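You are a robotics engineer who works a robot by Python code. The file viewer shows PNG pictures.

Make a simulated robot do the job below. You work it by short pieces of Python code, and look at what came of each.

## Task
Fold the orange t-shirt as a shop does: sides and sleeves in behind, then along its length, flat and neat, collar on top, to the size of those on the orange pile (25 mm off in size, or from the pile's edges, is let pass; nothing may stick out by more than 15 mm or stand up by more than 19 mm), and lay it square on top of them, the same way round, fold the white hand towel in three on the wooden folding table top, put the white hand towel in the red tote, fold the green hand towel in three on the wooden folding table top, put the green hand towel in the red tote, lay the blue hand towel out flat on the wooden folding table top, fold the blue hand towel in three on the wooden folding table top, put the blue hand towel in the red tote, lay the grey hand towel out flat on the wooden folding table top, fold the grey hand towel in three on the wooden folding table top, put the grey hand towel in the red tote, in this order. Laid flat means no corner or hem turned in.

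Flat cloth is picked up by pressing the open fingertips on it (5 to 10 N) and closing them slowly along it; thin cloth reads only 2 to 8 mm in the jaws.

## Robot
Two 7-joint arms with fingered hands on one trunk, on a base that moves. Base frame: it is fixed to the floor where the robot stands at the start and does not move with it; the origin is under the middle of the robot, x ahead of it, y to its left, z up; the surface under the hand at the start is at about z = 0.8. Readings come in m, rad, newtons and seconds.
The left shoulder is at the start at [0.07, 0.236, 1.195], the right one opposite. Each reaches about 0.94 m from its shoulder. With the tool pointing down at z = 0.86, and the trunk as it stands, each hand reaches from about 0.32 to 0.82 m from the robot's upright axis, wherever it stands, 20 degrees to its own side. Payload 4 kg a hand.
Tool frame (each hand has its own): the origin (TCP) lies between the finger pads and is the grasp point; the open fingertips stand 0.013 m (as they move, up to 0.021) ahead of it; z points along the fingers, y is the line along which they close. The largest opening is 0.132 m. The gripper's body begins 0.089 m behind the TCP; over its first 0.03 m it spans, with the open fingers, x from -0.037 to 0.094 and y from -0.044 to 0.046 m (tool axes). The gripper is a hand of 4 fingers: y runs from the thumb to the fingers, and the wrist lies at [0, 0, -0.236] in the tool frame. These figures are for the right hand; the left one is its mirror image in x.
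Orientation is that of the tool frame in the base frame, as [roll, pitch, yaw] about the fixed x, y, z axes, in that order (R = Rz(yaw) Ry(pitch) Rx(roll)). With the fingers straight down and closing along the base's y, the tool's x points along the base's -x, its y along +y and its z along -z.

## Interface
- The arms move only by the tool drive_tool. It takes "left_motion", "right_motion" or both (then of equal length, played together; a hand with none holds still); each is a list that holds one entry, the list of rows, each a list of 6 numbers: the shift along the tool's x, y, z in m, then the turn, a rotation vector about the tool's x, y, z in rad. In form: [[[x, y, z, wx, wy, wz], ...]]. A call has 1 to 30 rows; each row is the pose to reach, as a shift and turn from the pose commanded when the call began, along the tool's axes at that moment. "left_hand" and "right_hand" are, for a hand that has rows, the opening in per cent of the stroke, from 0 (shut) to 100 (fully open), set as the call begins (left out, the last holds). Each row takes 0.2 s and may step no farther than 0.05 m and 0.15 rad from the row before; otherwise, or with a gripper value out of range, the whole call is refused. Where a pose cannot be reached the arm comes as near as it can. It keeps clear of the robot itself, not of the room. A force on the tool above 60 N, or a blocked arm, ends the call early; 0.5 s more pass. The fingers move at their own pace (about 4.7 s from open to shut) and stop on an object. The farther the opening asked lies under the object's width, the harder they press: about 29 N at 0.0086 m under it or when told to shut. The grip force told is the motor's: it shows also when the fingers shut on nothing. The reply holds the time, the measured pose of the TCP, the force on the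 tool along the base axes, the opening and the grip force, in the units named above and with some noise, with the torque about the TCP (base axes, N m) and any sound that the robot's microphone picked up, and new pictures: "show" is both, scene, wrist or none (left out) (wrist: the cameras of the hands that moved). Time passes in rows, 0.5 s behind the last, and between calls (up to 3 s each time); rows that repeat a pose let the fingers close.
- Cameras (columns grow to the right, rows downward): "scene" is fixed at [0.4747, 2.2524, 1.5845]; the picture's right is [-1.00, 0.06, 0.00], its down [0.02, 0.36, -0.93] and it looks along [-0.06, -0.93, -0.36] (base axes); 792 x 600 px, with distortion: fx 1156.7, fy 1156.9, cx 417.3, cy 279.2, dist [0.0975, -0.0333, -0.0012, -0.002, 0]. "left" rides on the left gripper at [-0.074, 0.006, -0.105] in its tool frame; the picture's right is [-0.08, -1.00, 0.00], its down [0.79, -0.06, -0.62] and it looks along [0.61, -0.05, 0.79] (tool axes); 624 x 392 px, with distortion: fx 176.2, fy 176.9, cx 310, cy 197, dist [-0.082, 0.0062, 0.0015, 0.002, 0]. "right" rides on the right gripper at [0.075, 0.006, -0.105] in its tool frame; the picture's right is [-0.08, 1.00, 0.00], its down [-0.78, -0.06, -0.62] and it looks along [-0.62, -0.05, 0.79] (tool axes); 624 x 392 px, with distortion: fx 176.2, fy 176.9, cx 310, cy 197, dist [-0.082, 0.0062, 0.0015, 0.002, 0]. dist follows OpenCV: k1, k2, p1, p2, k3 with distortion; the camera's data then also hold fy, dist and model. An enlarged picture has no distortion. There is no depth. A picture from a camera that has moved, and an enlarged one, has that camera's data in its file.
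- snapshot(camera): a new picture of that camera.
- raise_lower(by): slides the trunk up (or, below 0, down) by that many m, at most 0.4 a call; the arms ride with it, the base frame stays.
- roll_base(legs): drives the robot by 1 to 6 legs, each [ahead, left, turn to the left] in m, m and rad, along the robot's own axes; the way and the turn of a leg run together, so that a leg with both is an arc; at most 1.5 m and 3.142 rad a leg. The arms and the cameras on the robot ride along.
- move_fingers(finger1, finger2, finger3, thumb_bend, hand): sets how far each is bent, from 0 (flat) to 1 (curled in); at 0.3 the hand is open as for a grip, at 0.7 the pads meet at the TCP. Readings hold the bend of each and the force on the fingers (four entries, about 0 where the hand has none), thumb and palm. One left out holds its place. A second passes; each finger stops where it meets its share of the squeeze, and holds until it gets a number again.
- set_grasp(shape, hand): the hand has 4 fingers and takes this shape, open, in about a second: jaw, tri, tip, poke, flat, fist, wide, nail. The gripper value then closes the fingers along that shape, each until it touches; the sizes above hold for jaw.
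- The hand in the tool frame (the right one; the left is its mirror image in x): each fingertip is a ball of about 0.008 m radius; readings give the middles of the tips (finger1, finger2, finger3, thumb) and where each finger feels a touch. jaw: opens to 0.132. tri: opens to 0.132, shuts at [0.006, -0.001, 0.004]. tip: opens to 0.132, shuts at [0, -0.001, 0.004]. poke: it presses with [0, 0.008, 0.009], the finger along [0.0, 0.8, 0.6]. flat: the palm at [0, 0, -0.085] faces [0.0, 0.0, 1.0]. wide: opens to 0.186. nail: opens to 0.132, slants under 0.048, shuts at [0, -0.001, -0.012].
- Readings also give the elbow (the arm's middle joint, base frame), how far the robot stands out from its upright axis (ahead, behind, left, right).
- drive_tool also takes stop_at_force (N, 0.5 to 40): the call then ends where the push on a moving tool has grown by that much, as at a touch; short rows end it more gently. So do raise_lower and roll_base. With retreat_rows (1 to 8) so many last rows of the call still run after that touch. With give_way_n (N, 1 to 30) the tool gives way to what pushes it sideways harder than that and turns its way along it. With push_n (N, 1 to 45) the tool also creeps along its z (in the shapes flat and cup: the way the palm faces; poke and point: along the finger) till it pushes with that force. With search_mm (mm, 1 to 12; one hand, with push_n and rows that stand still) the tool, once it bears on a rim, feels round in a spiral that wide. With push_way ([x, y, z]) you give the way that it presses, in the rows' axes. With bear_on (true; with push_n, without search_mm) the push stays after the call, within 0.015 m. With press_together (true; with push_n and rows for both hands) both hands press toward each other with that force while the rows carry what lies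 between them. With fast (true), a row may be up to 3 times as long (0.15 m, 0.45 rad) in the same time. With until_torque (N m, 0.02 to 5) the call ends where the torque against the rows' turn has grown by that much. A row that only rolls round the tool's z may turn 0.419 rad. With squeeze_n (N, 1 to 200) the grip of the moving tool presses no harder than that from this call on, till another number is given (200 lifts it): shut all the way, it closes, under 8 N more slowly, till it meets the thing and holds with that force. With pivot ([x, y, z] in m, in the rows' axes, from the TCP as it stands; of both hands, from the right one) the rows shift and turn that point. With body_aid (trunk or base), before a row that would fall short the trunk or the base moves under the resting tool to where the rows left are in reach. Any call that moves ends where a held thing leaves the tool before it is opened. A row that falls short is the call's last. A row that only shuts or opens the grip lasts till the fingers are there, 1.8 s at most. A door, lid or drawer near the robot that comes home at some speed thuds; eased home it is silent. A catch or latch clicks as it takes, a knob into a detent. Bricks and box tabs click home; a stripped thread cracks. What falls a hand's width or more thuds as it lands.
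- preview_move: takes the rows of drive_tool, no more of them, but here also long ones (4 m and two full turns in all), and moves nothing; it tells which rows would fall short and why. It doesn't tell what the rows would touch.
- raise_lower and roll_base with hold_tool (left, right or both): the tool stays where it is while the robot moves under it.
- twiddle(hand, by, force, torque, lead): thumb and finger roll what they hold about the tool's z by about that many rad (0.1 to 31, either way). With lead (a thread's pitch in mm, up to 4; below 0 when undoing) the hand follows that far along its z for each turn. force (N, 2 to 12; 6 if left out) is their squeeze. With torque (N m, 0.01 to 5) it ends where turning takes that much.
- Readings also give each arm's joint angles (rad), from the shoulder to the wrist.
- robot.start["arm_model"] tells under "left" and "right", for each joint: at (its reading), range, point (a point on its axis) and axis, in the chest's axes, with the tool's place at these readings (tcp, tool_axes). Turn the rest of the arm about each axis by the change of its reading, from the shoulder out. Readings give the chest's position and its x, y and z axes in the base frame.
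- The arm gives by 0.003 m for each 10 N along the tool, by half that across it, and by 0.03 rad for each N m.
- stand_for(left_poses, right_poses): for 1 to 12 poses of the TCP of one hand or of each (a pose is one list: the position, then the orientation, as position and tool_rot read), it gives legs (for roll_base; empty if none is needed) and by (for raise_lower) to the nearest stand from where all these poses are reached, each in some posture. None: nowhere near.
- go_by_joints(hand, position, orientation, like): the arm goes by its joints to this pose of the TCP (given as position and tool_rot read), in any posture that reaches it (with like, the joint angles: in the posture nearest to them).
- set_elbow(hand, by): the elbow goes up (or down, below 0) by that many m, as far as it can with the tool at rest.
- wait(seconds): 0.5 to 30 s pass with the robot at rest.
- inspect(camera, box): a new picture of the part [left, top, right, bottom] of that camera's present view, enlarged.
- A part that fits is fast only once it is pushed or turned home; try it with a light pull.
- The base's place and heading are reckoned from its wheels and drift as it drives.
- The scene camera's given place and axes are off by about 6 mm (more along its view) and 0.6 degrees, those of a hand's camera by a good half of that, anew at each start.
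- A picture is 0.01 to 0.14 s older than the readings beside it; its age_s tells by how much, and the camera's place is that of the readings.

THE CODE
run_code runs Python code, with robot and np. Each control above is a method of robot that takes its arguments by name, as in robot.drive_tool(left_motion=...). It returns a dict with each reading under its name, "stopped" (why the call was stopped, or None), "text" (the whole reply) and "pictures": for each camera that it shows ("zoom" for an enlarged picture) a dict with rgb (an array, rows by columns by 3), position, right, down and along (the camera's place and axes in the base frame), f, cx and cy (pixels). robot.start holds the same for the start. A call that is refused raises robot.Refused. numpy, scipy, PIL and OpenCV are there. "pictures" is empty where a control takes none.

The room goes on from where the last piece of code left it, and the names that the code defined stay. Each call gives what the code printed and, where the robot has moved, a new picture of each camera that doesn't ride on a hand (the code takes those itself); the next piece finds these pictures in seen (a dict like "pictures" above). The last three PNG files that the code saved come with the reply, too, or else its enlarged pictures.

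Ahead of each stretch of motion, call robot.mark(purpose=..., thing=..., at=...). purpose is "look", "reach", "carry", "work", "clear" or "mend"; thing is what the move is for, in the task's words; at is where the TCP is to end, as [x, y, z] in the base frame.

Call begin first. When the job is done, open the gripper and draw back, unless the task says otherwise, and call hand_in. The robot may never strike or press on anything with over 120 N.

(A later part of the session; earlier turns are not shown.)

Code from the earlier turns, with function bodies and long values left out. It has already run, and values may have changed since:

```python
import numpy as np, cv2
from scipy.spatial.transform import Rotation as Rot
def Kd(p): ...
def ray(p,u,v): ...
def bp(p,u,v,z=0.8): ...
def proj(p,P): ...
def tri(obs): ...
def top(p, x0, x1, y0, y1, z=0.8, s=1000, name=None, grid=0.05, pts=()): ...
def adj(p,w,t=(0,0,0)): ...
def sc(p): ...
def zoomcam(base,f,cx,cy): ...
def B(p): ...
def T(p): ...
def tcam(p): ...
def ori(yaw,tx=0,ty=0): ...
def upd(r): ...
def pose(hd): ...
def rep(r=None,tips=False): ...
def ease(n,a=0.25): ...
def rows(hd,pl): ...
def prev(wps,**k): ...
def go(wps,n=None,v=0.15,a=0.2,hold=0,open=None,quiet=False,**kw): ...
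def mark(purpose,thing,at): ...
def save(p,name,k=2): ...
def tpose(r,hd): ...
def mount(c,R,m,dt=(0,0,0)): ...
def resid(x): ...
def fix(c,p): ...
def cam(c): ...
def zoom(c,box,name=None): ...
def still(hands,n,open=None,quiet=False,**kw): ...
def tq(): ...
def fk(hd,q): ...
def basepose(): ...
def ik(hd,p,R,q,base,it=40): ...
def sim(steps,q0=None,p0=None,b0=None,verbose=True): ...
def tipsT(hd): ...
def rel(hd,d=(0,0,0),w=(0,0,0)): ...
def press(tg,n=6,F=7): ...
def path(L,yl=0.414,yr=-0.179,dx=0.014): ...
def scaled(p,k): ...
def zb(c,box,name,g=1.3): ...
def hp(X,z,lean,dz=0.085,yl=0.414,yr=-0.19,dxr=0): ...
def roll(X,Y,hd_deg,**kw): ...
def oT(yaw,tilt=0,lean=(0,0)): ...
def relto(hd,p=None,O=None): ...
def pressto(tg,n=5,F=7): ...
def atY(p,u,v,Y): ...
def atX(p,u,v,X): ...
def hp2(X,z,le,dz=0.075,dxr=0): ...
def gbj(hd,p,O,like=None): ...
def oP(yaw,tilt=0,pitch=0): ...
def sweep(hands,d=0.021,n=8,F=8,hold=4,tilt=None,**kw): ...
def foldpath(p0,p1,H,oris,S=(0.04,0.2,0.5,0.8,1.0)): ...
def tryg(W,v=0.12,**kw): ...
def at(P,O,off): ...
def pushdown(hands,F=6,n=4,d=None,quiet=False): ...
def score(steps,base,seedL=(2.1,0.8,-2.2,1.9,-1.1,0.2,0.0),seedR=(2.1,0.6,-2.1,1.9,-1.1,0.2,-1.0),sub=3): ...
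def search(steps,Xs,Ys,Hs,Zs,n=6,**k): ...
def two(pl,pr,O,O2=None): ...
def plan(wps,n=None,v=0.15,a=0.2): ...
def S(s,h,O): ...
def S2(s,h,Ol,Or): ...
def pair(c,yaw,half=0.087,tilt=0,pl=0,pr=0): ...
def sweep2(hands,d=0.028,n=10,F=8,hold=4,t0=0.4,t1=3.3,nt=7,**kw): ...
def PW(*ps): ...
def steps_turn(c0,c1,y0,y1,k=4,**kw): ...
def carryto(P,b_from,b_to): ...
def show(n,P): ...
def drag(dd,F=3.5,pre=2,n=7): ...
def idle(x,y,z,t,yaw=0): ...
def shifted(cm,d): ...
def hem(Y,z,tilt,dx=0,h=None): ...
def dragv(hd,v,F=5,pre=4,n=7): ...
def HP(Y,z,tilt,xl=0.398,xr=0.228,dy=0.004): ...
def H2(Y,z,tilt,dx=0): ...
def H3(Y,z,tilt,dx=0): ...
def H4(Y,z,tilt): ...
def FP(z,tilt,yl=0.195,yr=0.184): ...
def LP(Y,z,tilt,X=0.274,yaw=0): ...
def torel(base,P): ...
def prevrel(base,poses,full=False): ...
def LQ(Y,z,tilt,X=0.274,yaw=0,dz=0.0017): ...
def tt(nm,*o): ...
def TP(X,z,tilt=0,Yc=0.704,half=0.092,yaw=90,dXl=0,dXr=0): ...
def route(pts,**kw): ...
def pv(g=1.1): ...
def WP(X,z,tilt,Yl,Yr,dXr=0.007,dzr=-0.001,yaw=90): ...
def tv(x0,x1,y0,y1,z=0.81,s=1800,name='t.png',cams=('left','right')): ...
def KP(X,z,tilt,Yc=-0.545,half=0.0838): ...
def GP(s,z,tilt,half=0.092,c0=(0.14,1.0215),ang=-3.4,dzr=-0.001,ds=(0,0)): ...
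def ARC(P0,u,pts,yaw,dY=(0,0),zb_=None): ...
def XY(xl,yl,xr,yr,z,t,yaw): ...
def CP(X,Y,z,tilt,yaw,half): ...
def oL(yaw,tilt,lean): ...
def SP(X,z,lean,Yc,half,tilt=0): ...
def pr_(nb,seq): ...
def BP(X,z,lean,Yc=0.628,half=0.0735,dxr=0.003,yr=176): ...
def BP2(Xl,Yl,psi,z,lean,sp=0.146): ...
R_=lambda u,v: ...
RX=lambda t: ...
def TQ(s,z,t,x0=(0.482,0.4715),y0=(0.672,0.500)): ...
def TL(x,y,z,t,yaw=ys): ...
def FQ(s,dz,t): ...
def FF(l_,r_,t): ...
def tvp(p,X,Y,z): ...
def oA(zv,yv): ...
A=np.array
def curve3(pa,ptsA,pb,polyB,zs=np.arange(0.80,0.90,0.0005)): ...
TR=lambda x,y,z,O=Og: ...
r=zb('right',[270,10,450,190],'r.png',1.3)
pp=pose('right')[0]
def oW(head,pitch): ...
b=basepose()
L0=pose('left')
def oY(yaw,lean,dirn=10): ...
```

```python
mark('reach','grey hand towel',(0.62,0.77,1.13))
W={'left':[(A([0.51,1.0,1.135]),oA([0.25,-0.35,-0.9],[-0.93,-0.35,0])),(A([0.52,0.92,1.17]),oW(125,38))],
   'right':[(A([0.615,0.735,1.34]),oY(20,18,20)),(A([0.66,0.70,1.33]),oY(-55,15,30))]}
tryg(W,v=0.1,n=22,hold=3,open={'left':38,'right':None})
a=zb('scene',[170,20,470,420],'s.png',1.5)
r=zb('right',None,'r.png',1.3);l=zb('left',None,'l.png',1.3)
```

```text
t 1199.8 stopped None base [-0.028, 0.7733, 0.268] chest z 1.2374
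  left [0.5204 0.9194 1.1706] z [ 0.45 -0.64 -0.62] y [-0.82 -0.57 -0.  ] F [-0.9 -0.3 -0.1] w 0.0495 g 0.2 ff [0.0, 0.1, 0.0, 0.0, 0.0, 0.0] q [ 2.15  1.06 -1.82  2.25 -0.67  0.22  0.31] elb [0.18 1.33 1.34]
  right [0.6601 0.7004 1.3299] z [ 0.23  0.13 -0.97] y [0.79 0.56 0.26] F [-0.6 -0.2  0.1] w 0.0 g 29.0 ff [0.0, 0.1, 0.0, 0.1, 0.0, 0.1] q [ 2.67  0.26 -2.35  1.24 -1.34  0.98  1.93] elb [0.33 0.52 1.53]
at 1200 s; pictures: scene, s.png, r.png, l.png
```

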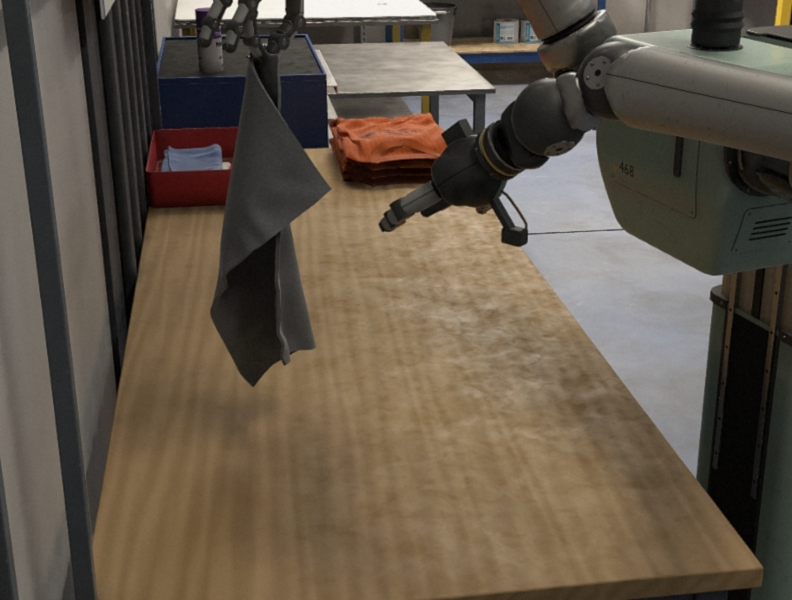

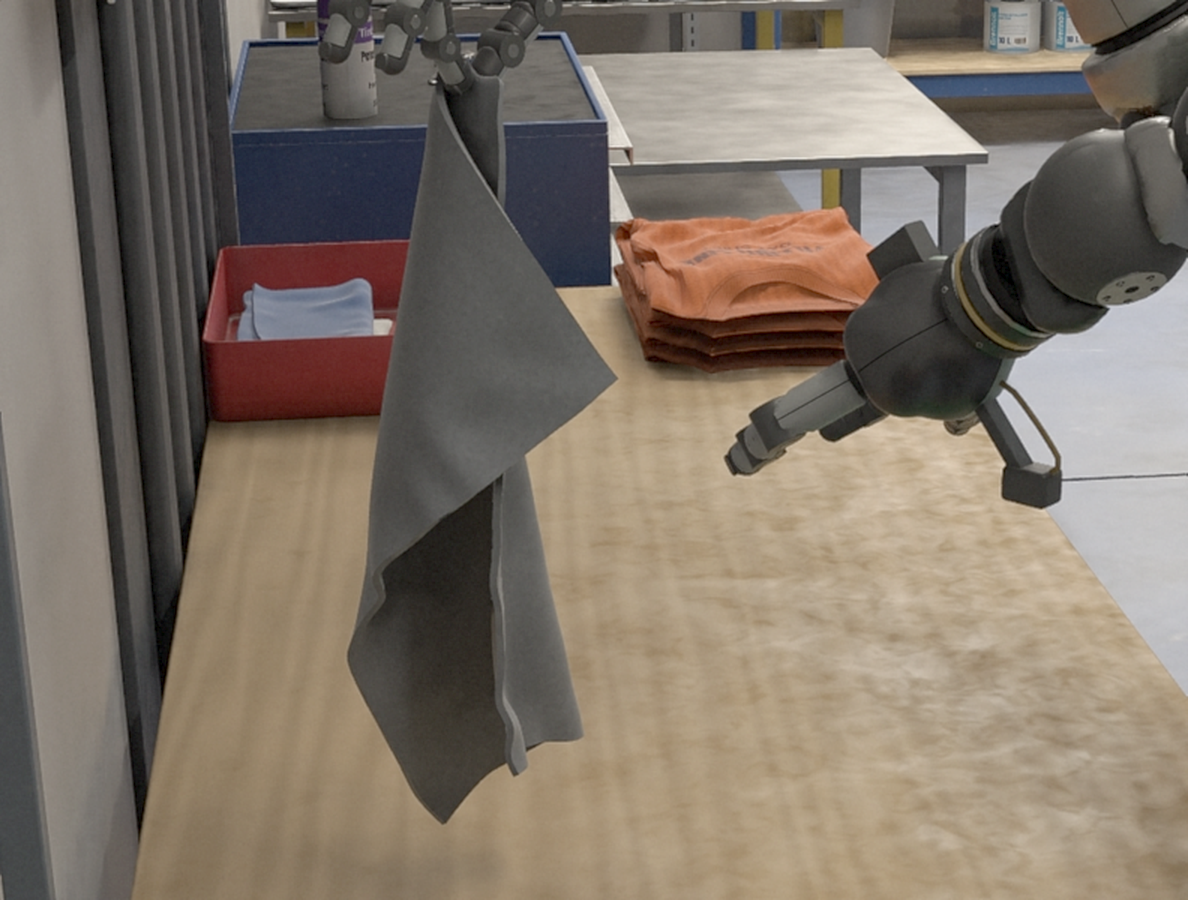

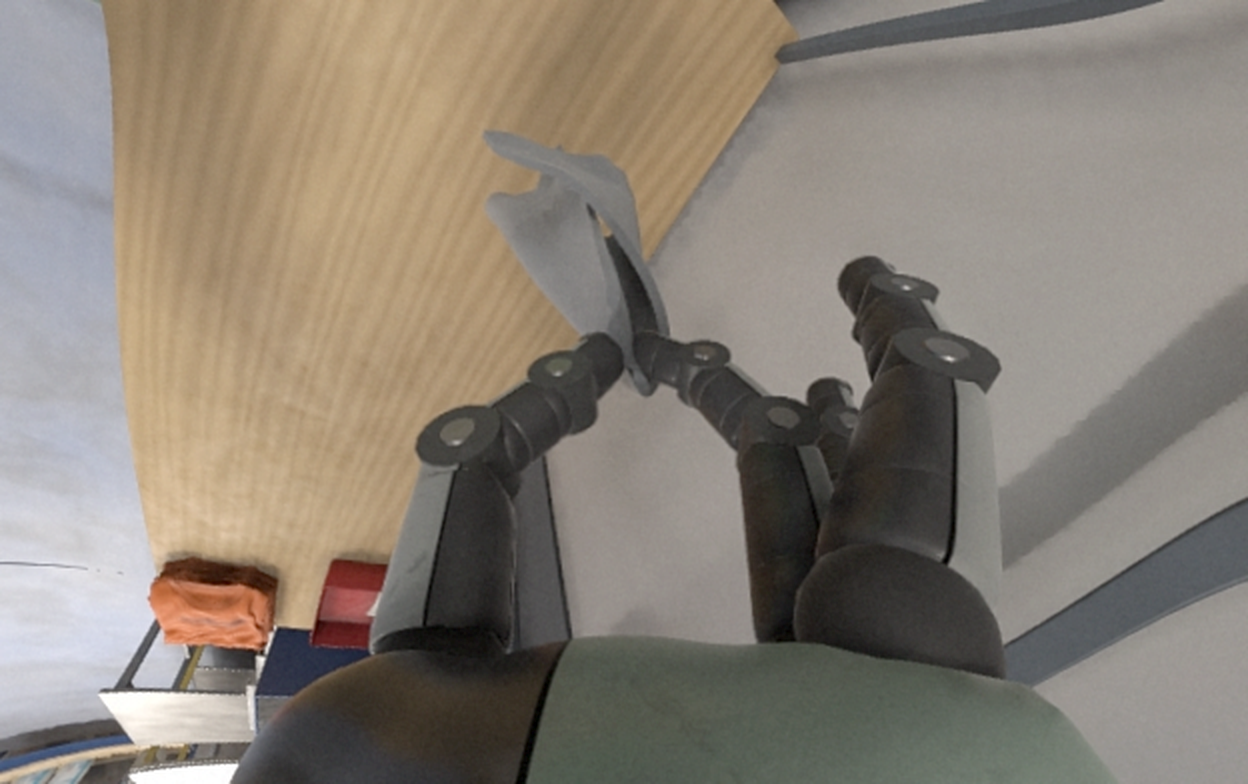

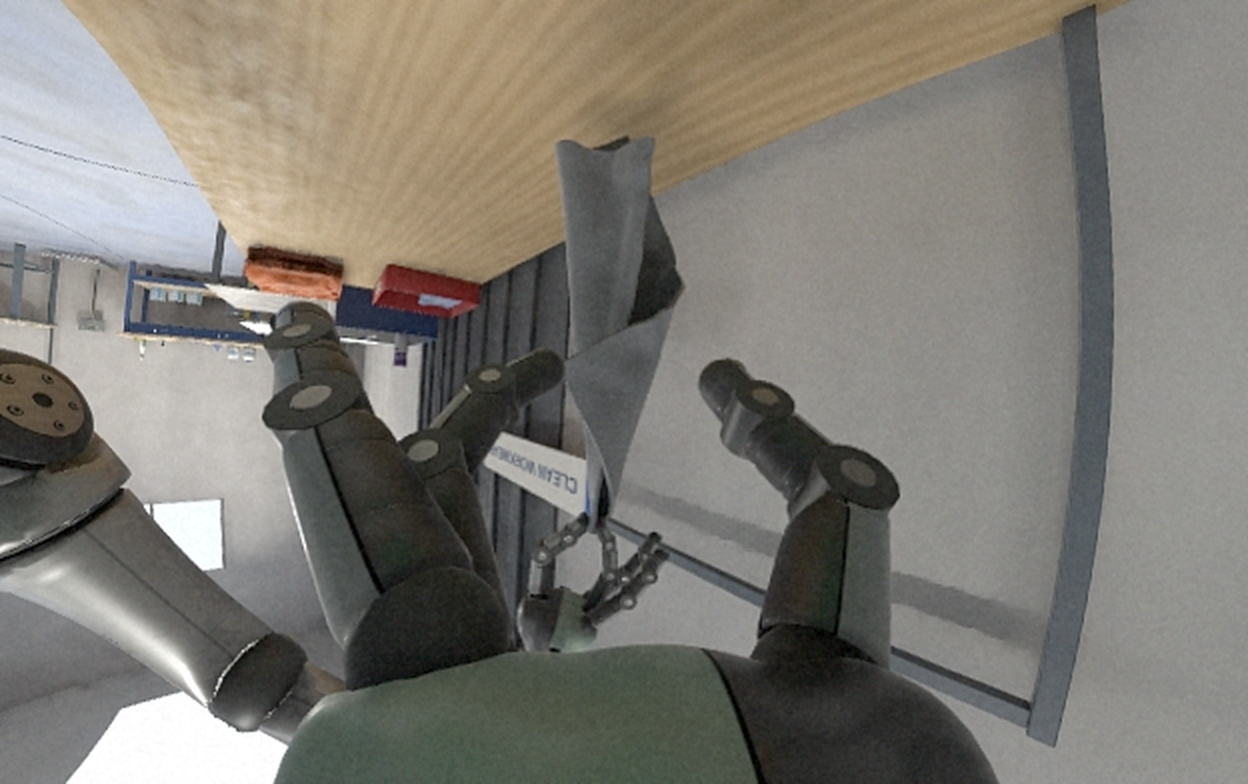

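```python
l=zb('left',[250,130,370,270],'l.png',1.4);r=zb('right',[225,50,345,180],'r.png',1.3)
a=zb('scene',[220,40,360,270],'s.png',1.5)
```

```text
at 1200 s; pictures: l.png, r.png, s.png
```

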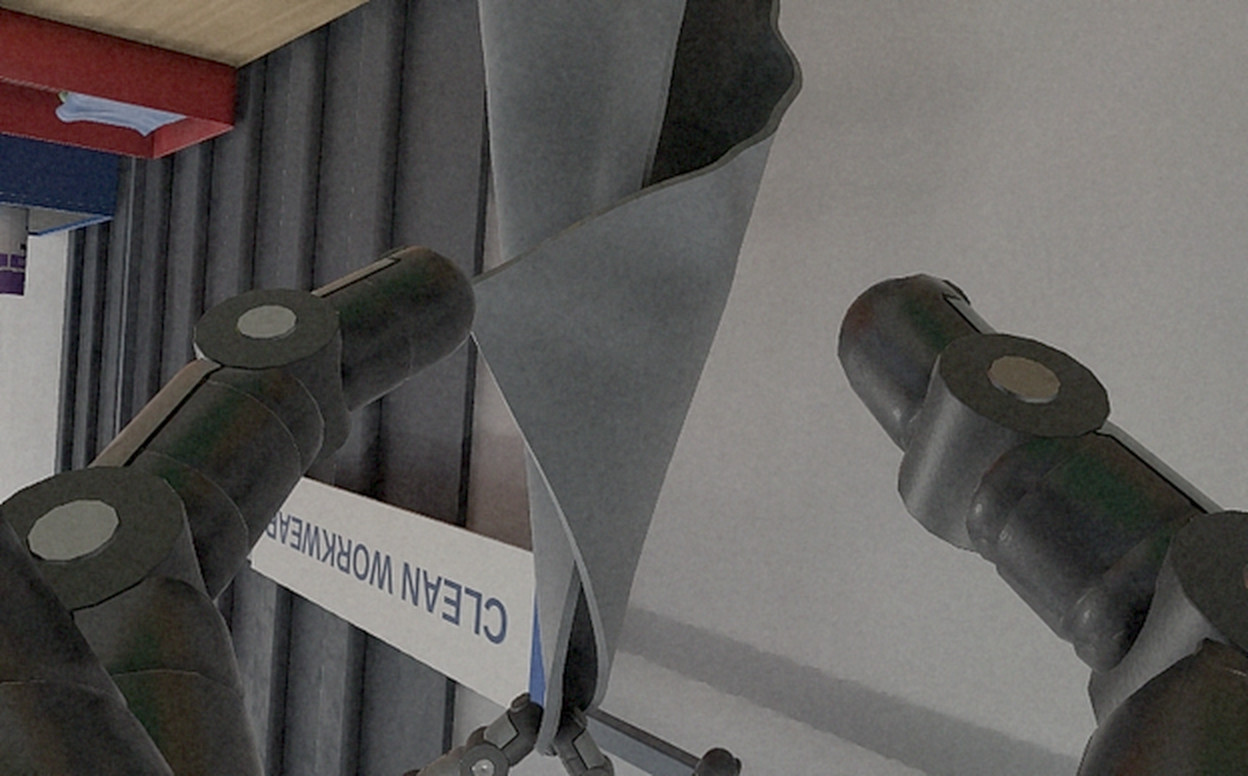

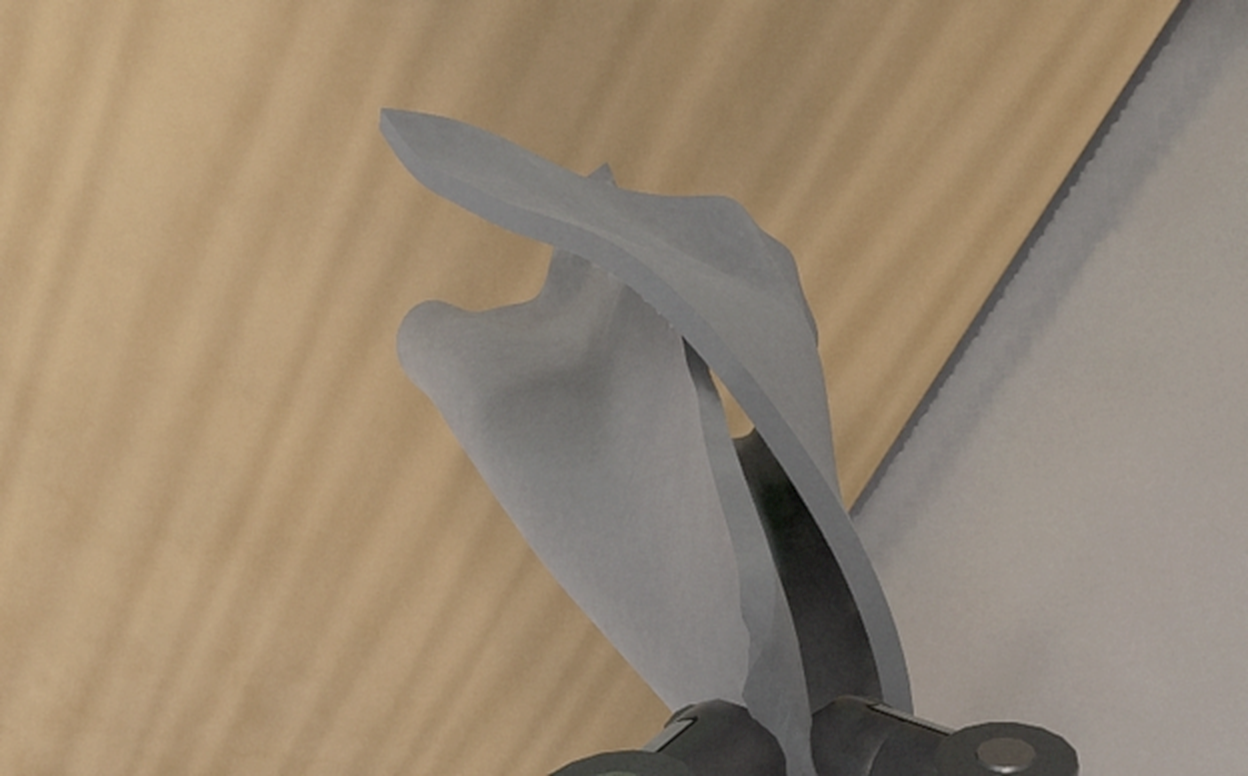

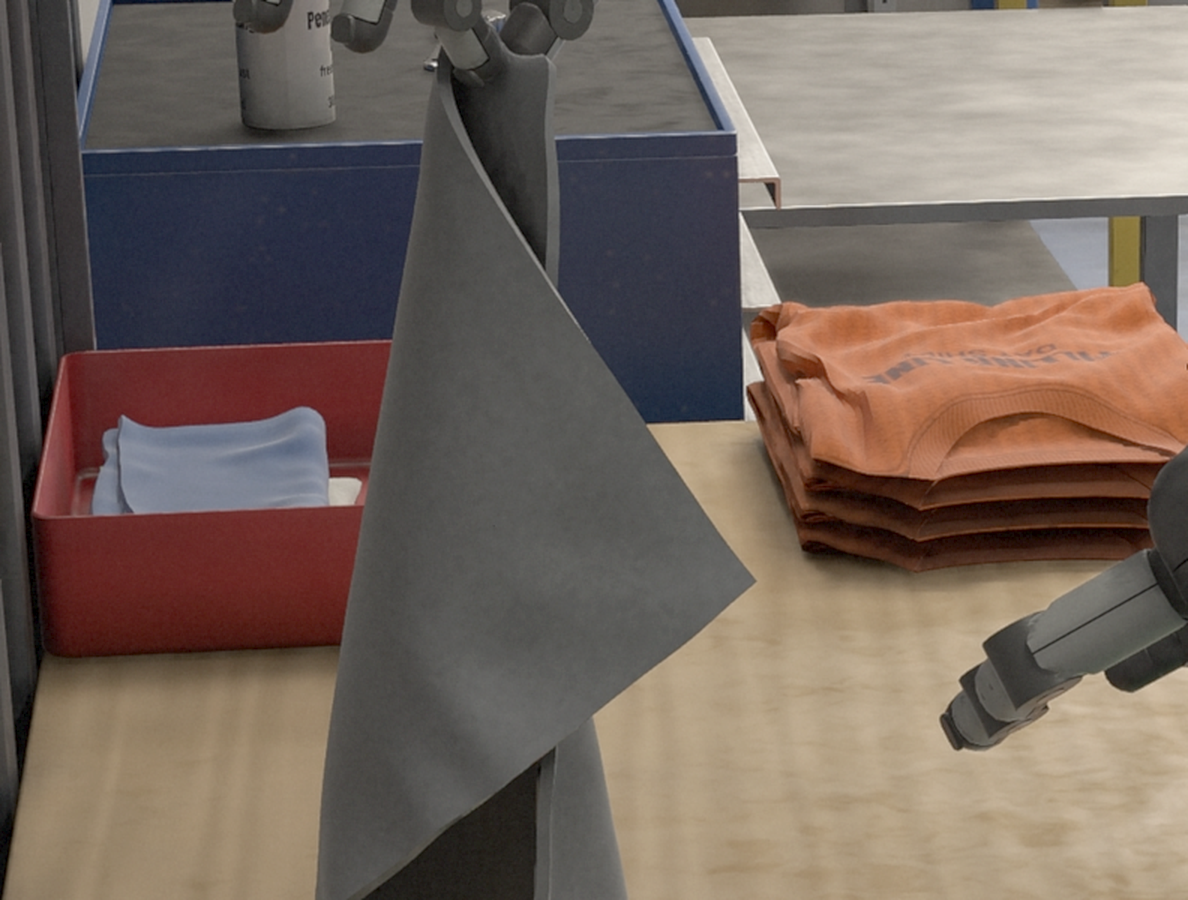

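```python
tt('C2',(l,452,295),(r,381,115))
def curve3d(pa,ptsA,pb,polyB,ds=np.arange(0.12,0.45,0.0005)):
    pB=np.array(polyB,float);dense=np.vstack([np.linspace(pB[i],pB[i+1],60) for i in range(len(pB)-1)]);out=[]
    for (u_,v_) in ptsA:
        rr=ray(pa,u_,v_);rr=rr/np.linalg.norm(rr);Ps=A(pa['position'])+ds[:,None]*rr;q=proj(pb,Ps);d=np.linalg.norm(q[:,None]-dense[None],axis=2).min(1);k=d.argmin();out.append(np.r_[Ps[k],d[k]])
    return np.array(out)
print('hem');print(curve3d(l,[(473,335),(497,385),(525,445),(560,515),(590,590),(603,660)],r,[(381,115),(420,175),(480,205),(560,232),(640,277),(720,352),(800,455),(860,560),(895,690)]).round(3))
print('long');print(curve3d(l,[(478,280),(520,257),(570,230),(640,195),(720,166)],r,[(381,110),(440,115),(500,140),(580,178),(650,194),(725,198),(790,250)]).round(3))
tt('pinch chk',(l,545,745),(r,790,760))
```

```text
C2 [0.588 0.736 1.154] [0.002 0.002]
hem
[[0.596 0.733 1.166 0.436]
 [0.607 0.733 1.183 0.605]
 [0.618 0.736 1.203 1.519]
 [0.633 0.739 1.228 0.761]
 [0.649 0.737 1.256 0.777]
 [0.662 0.731 1.285 0.896]]
long
[[0.594 0.74  1.148 0.25 ]
 [0.606 0.744 1.139 0.328]
 [0.624 0.747 1.128 0.309]
 [0.649 0.753 1.113 0.476]
 [0.675 0.766 1.099 0.129]]
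pinch chk [0.66  0.701 1.328] [0.002 0.002]
at 1200 s; pictures: none, as the robot has not moved
```

```python
Ow=oW(177,33);zw=Ow.apply([0,0,1]);Pw=A([0.617,0.741,1.165])
tryg({'left':[(A([0.53,0.82,1.20]),oW(155,35)),(Pw-0.07*zw+[0,0.004,0],Ow),(Pw-0.03*zw,Ow)]},v=0.11,a=0.3,open=32)
l=zb('left',[235,110,385,270],'l.png',1.4);r=zb('right',[195,30,345,180],'r.png',1.3)
print(tipsT('left').round(3))
```

```text
t 1204.9 stopped None base [-0.028, 0.7733, 0.268] chest z 1.2376
  left [0.5922 0.742  1.1822] z [ 0.84 -0.04 -0.54] y [-0.05 -1.    0.  ] F [-0.7  0.2  1.4] w 0.0411 g 0.0 ff [0.0, 0.1, 0.0, 0.1, 0.0, 0.0] q [ 2.46 -0.09 -1.86  1.96 -1.17 -0.28  1.88] elb [0.3 1.  1.5]
  right [0.6605 0.6982 1.3295] z [ 0.23  0.13 -0.97] y [0.79 0.56 0.26] F [-0.3  0.3  0.3] w 0.0 g 28.8 ff [0.1, 0.0, 0.1, 0.0, 0.0, 0.0] q [ 2.67  0.26 -2.35  1.25 -1.34  0.97  1.93] elb [0.33 0.52 1.53]
[[0.564 0.641 1.17 ]
 [0.595 0.713 1.18 ]
 [0.59  0.64  1.208]
 [0.597 0.771 1.179]]
at 1205 s; pictures: scene, l.png, r.png
```

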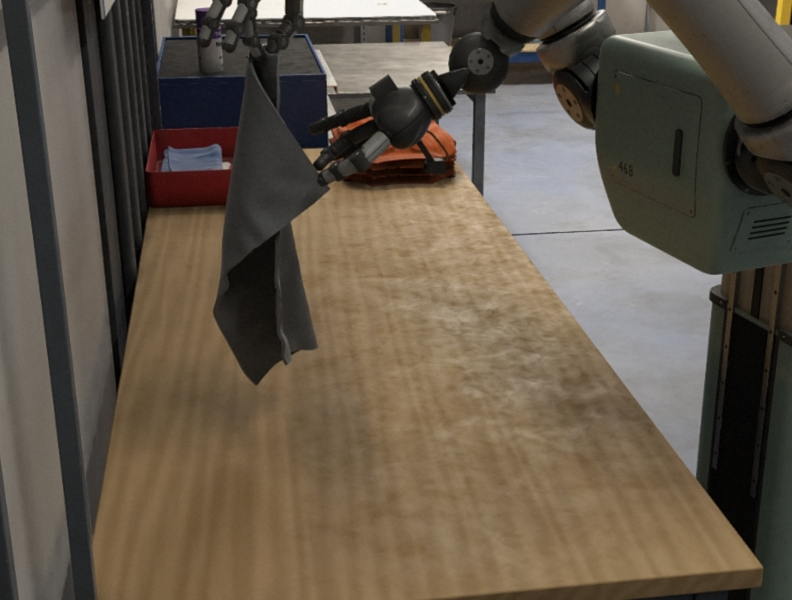

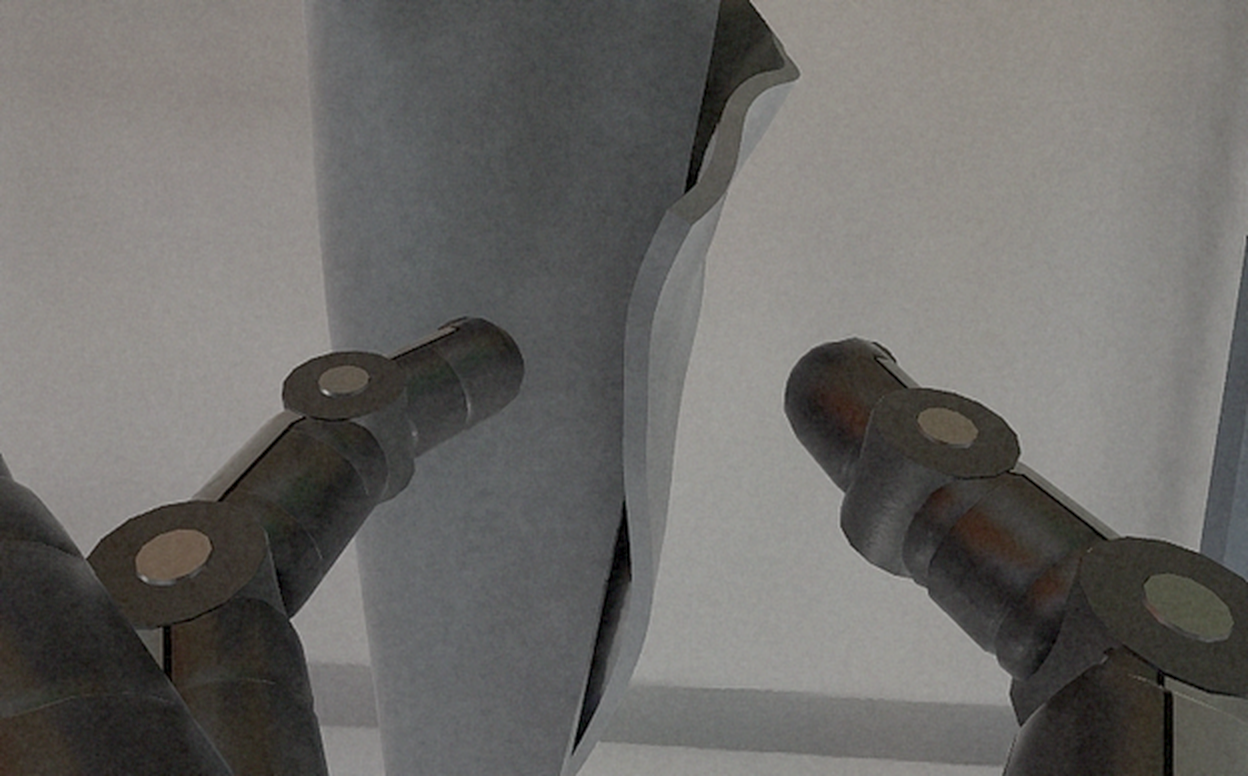

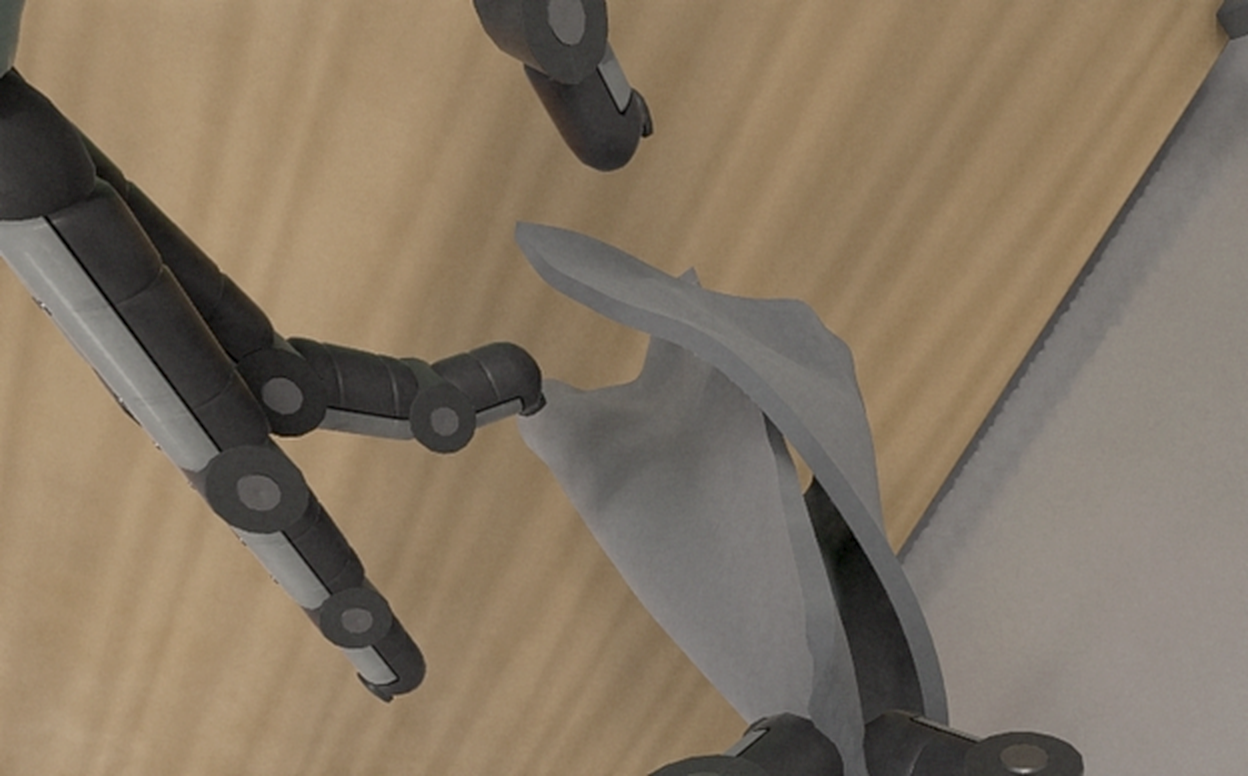

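```python
go({'left':[(Pw+[0,-0.001,0],Ow)]},n=3,quiet=True)
r_=still(['left'],7,open=0)
l=zb('left',[235,110,385,270],'l.png',1.4);a=zb('scene',[220,40,400,270],'s.png',1.5)
```

```text
t 1209.8 stopped None base [-0.028, 0.7733, 0.268] chest z 1.2376
  left [0.6165 0.7402 1.1648] z [ 0.84 -0.04 -0.55] y [-0.05 -1.    0.  ] F [-1.   0.5  1.5] w 0.0 g 29.4 ff [0.0, 0.0, 0.1, 0.0, 0.1, 0.0] q [ 2.4  -0.11 -1.91  1.9  -1.13 -0.32  1.83] elb [0.31 0.99 1.48]
  right [0.6603 0.6982 1.3296] z [ 0.23  0.13 -0.97] y [0.79 0.56 0.26] F [-0.2  0.  -0.3] w 0.0 g 29.4 ff [0.1, 0.1, 0.1, 0.0, 0.0, 0.0] q [ 2.67  0.26 -2.35  1.25 -1.34  0.97  1.93] elb [0.33 0.52 1.53]
at 1210 s; pictures: scene, l.png, s.png
```

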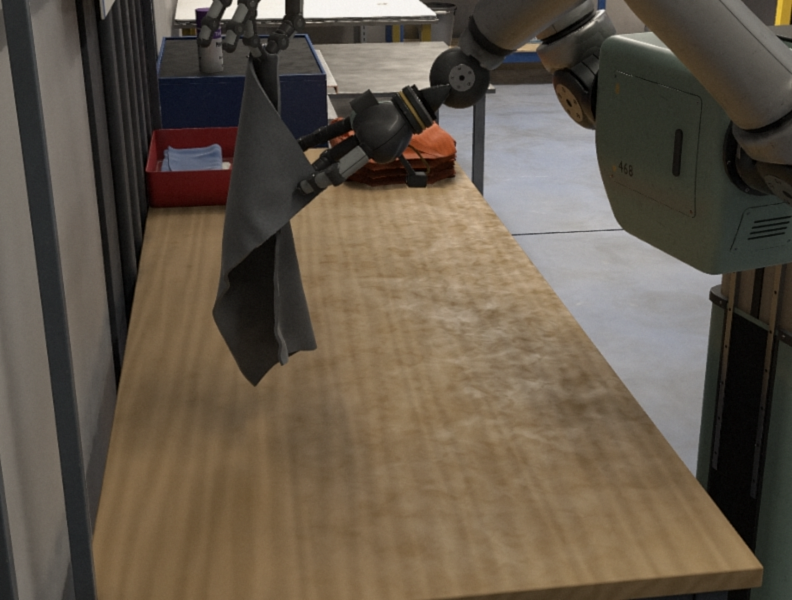

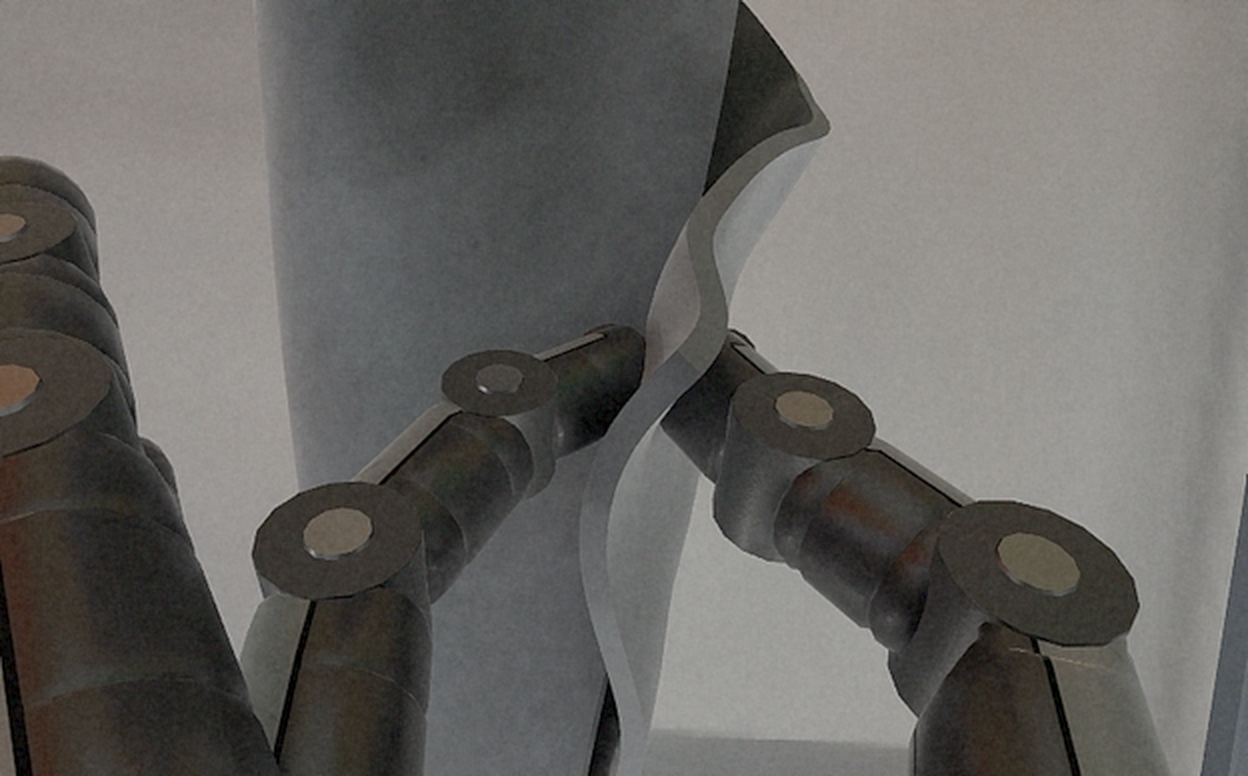

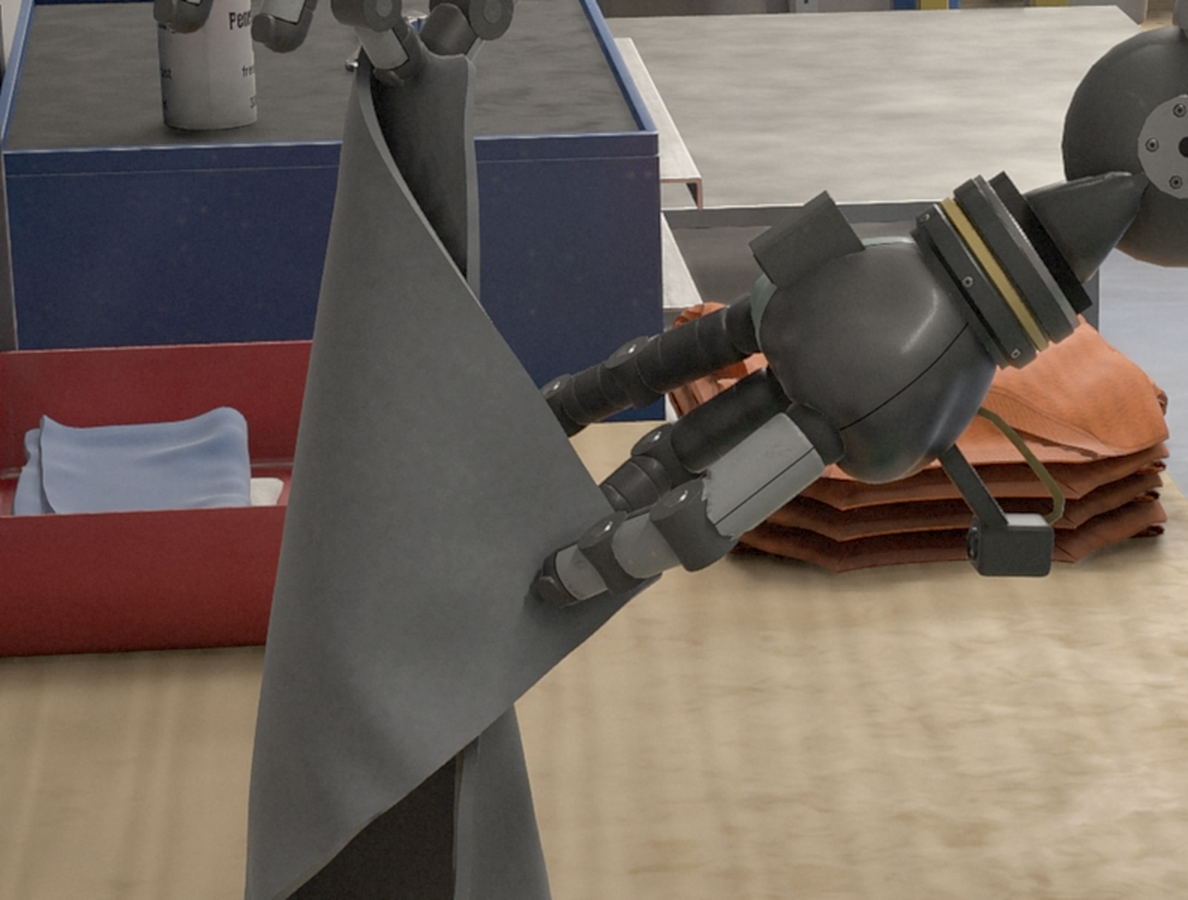

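```python
b=basepose()
def RB(x,y,z): return A([b[0],b[1],0])+Rot.from_euler('z',np.radians(b[2])).apply([x,y,z])
mark('work','grey hand towel',tuple(RB(0.5,0,1.28).round(3)))
W={'left':[(A([0.585,0.812,1.195]),oW(152,42)),(A([0.54,0.895,1.24]),Rot.from_euler('y',np.radians(-8))*oW(122,62)),(RB(0.50,0.094,1.285),oP(90+b[2],22))],
   'right':[(A([0.63,0.71,1.322]),oY(-5,16,28)),(A([0.59,0.745,1.303]),oY(50,20,30)),(RB(0.50,-0.094,1.285),oP(90+b[2],22,-15))]}
pl_=plan(W,24);print('max spacing',max(np.linalg.norm(x[0]-y[0]) for x,y in zip(pl_['left'],pl_['right'])).round(3))
tryg(W,n=24,hold=2)
a=zb('scene',[250,40,520,420],'s.png',1.5)
l=zb('left',None,'l.png',1.3);r=zb('right',None,'r.png',1.3)
```

```text
max spacing 0.188
t 1216.3 stopped None base [-0.028, 0.7733, 0.268] chest z 1.2374
  left [0.5193 0.9536 1.2856] z [ 0.37  0.07 -0.93] y [-0.91 -0.16 -0.38] F [-0.6 -0.   1.3] w 0.0 g 28.7 ff [0.1, 0.0, 0.0, 0.0, 0.0, 0.0] q [ 2.77  0.35 -2.05  1.82 -1.23  0.69 -0.17] elb [0.18 1.13 1.54]
  right [0.5517 0.7701 1.2858] z [ 0.33  0.3  -0.89] y [-0.93 -0.06 -0.36] F [-0.2  0.2  0.3] w 0.0 g 28.9 ff [0.0, 0.0, 0.1, 0.0, 0.0, 0.1] q [ 2.68  0.6  -1.94  1.92 -1.14  0.61 -0.06] elb [0.32 0.41 1.5 ]
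at 1218 s; pictures: scene, s.png, l.png, r.png
```

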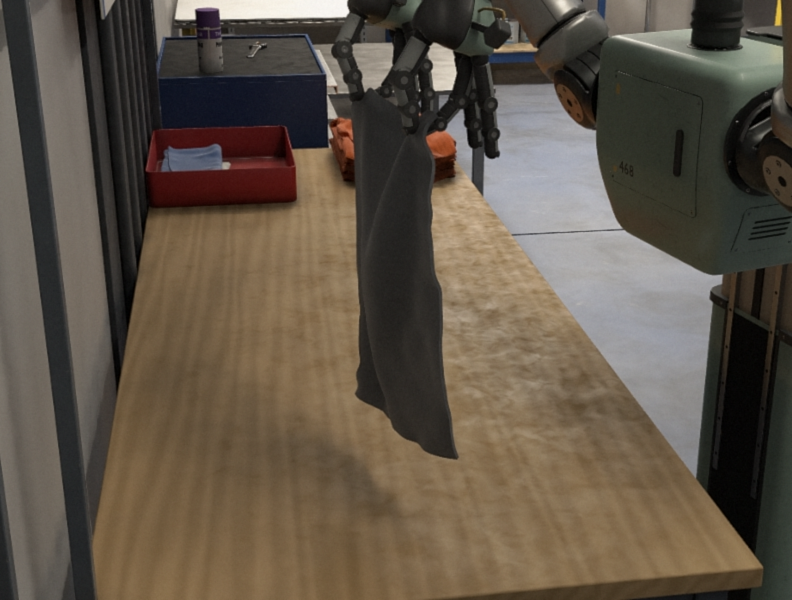

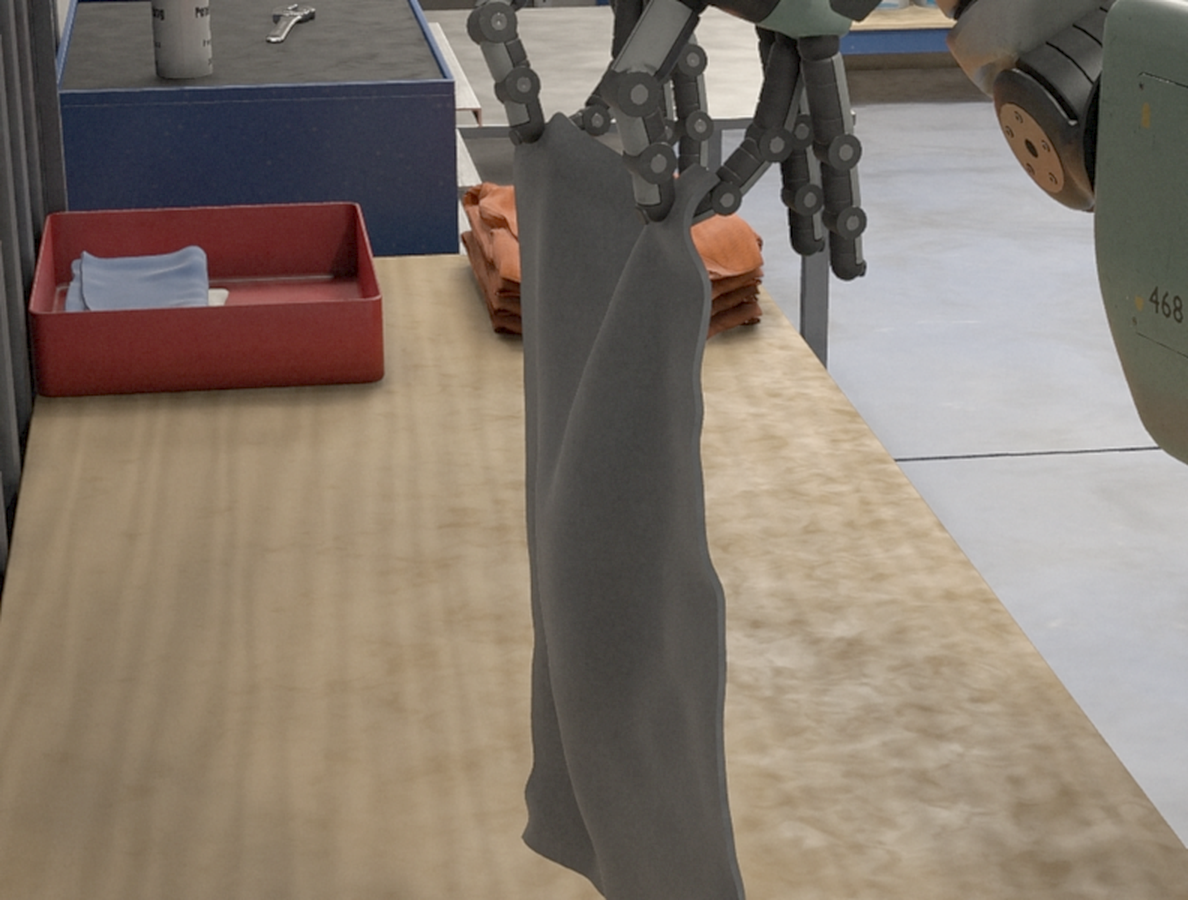

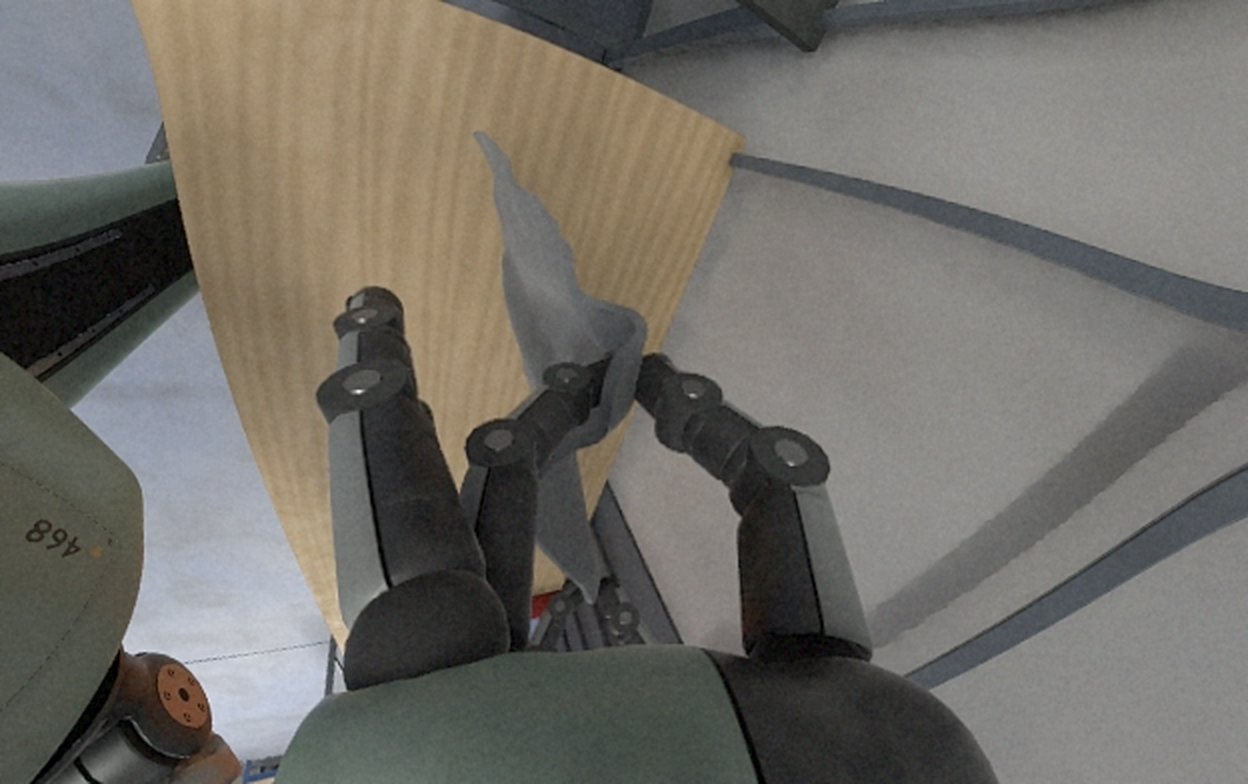

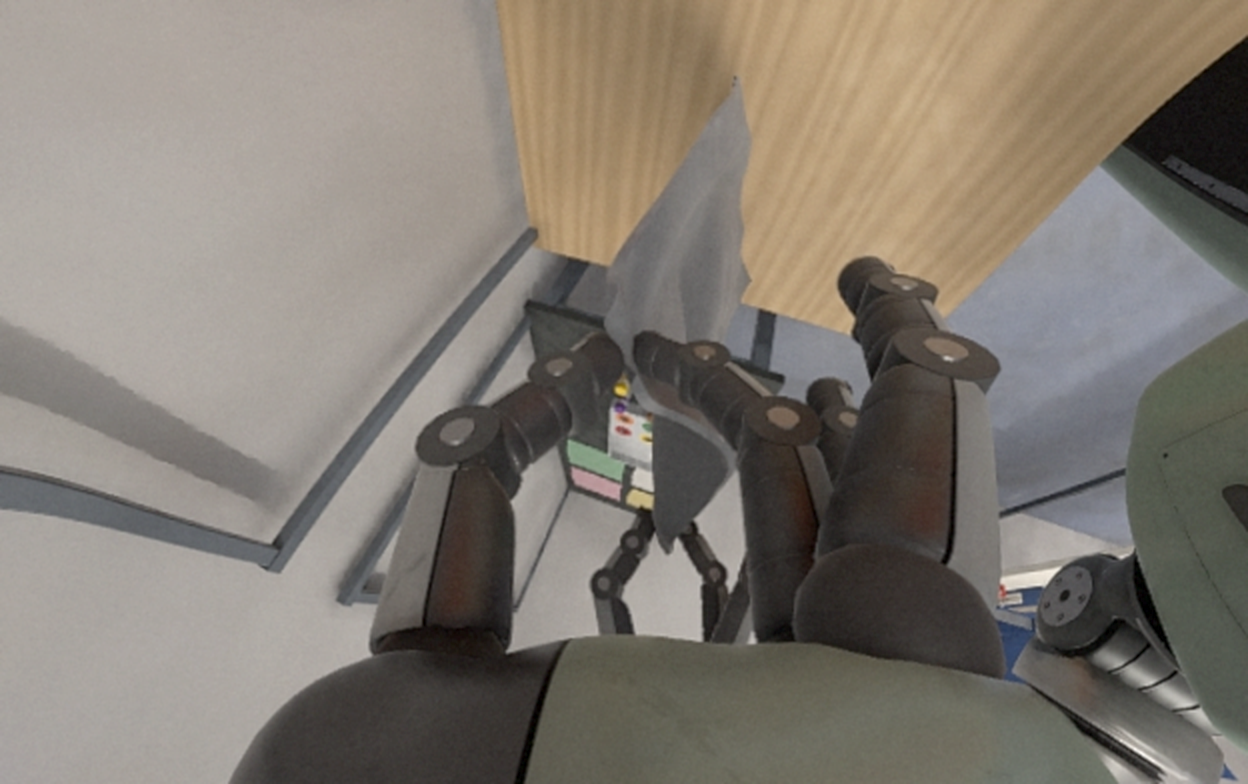

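```python
YB=90+b[2]
def GP(x,z,t,half=0.0985,pr=-14,dxr=0,yc=0): return {'left':(RB(x,yc+half,z),oP(YB,t)),'right':(RB(x+dxr,yc-half,z-0.001),oP(YB,t,pr))}
layG=[GP(0.60,1.275,23),GP(0.69,1.238,24),GP(0.692,1.205,24),GP(0.655,1.167,23),GP(0.575,1.095,21),GP(0.47,0.997,17),GP(0.385,0.922,13)]
endG=[GP(0.32,0.862,8,pr=-10),GP(0.287,0.831,4,pr=-6)]
pr_(b,layG+endG)
mark('carry','grey hand towel',tuple(RB(0.287,0,0.831).round(3)))
tryg(PW(*layG[:2]),v=0.11)
a=zb('scene',[170,90,440,480],'s.png',1.5)
```

```text
[0.043, 0.773, 10.105, 1.238] every row is in reach
t 1220.5 stopped None base [-0.028, 0.7733, 0.268] chest z 1.2374
  left [0.7047 0.9906 1.2379] z [ 0.4   0.07 -0.91] y [-0.9  -0.16 -0.41] F [-0.6 -0.   1. ] w 0.0 g 28.9 ff [0.1, 0.0, 0.0, 0.0, 0.0, 0.1] q [ 2.43  0.13 -2.24  1.23 -1.13  0.6  -0.49] elb [0.3  1.08 1.49]
  right [0.7389 0.7972 1.2359] z [ 0.36  0.29 -0.89] y [-0.92 -0.07 -0.39] F [-0.3 -0.2  0.7] w 0.0 g 28.8 ff [0.0, 0.0, 0.1, 0.1, 0.0, 0.0] q [ 2.4   0.33 -2.15  1.33 -1.01  0.58 -0.4 ] elb [0.4  0.51 1.47]
at 1221 s; pictures: scene, s.png
```

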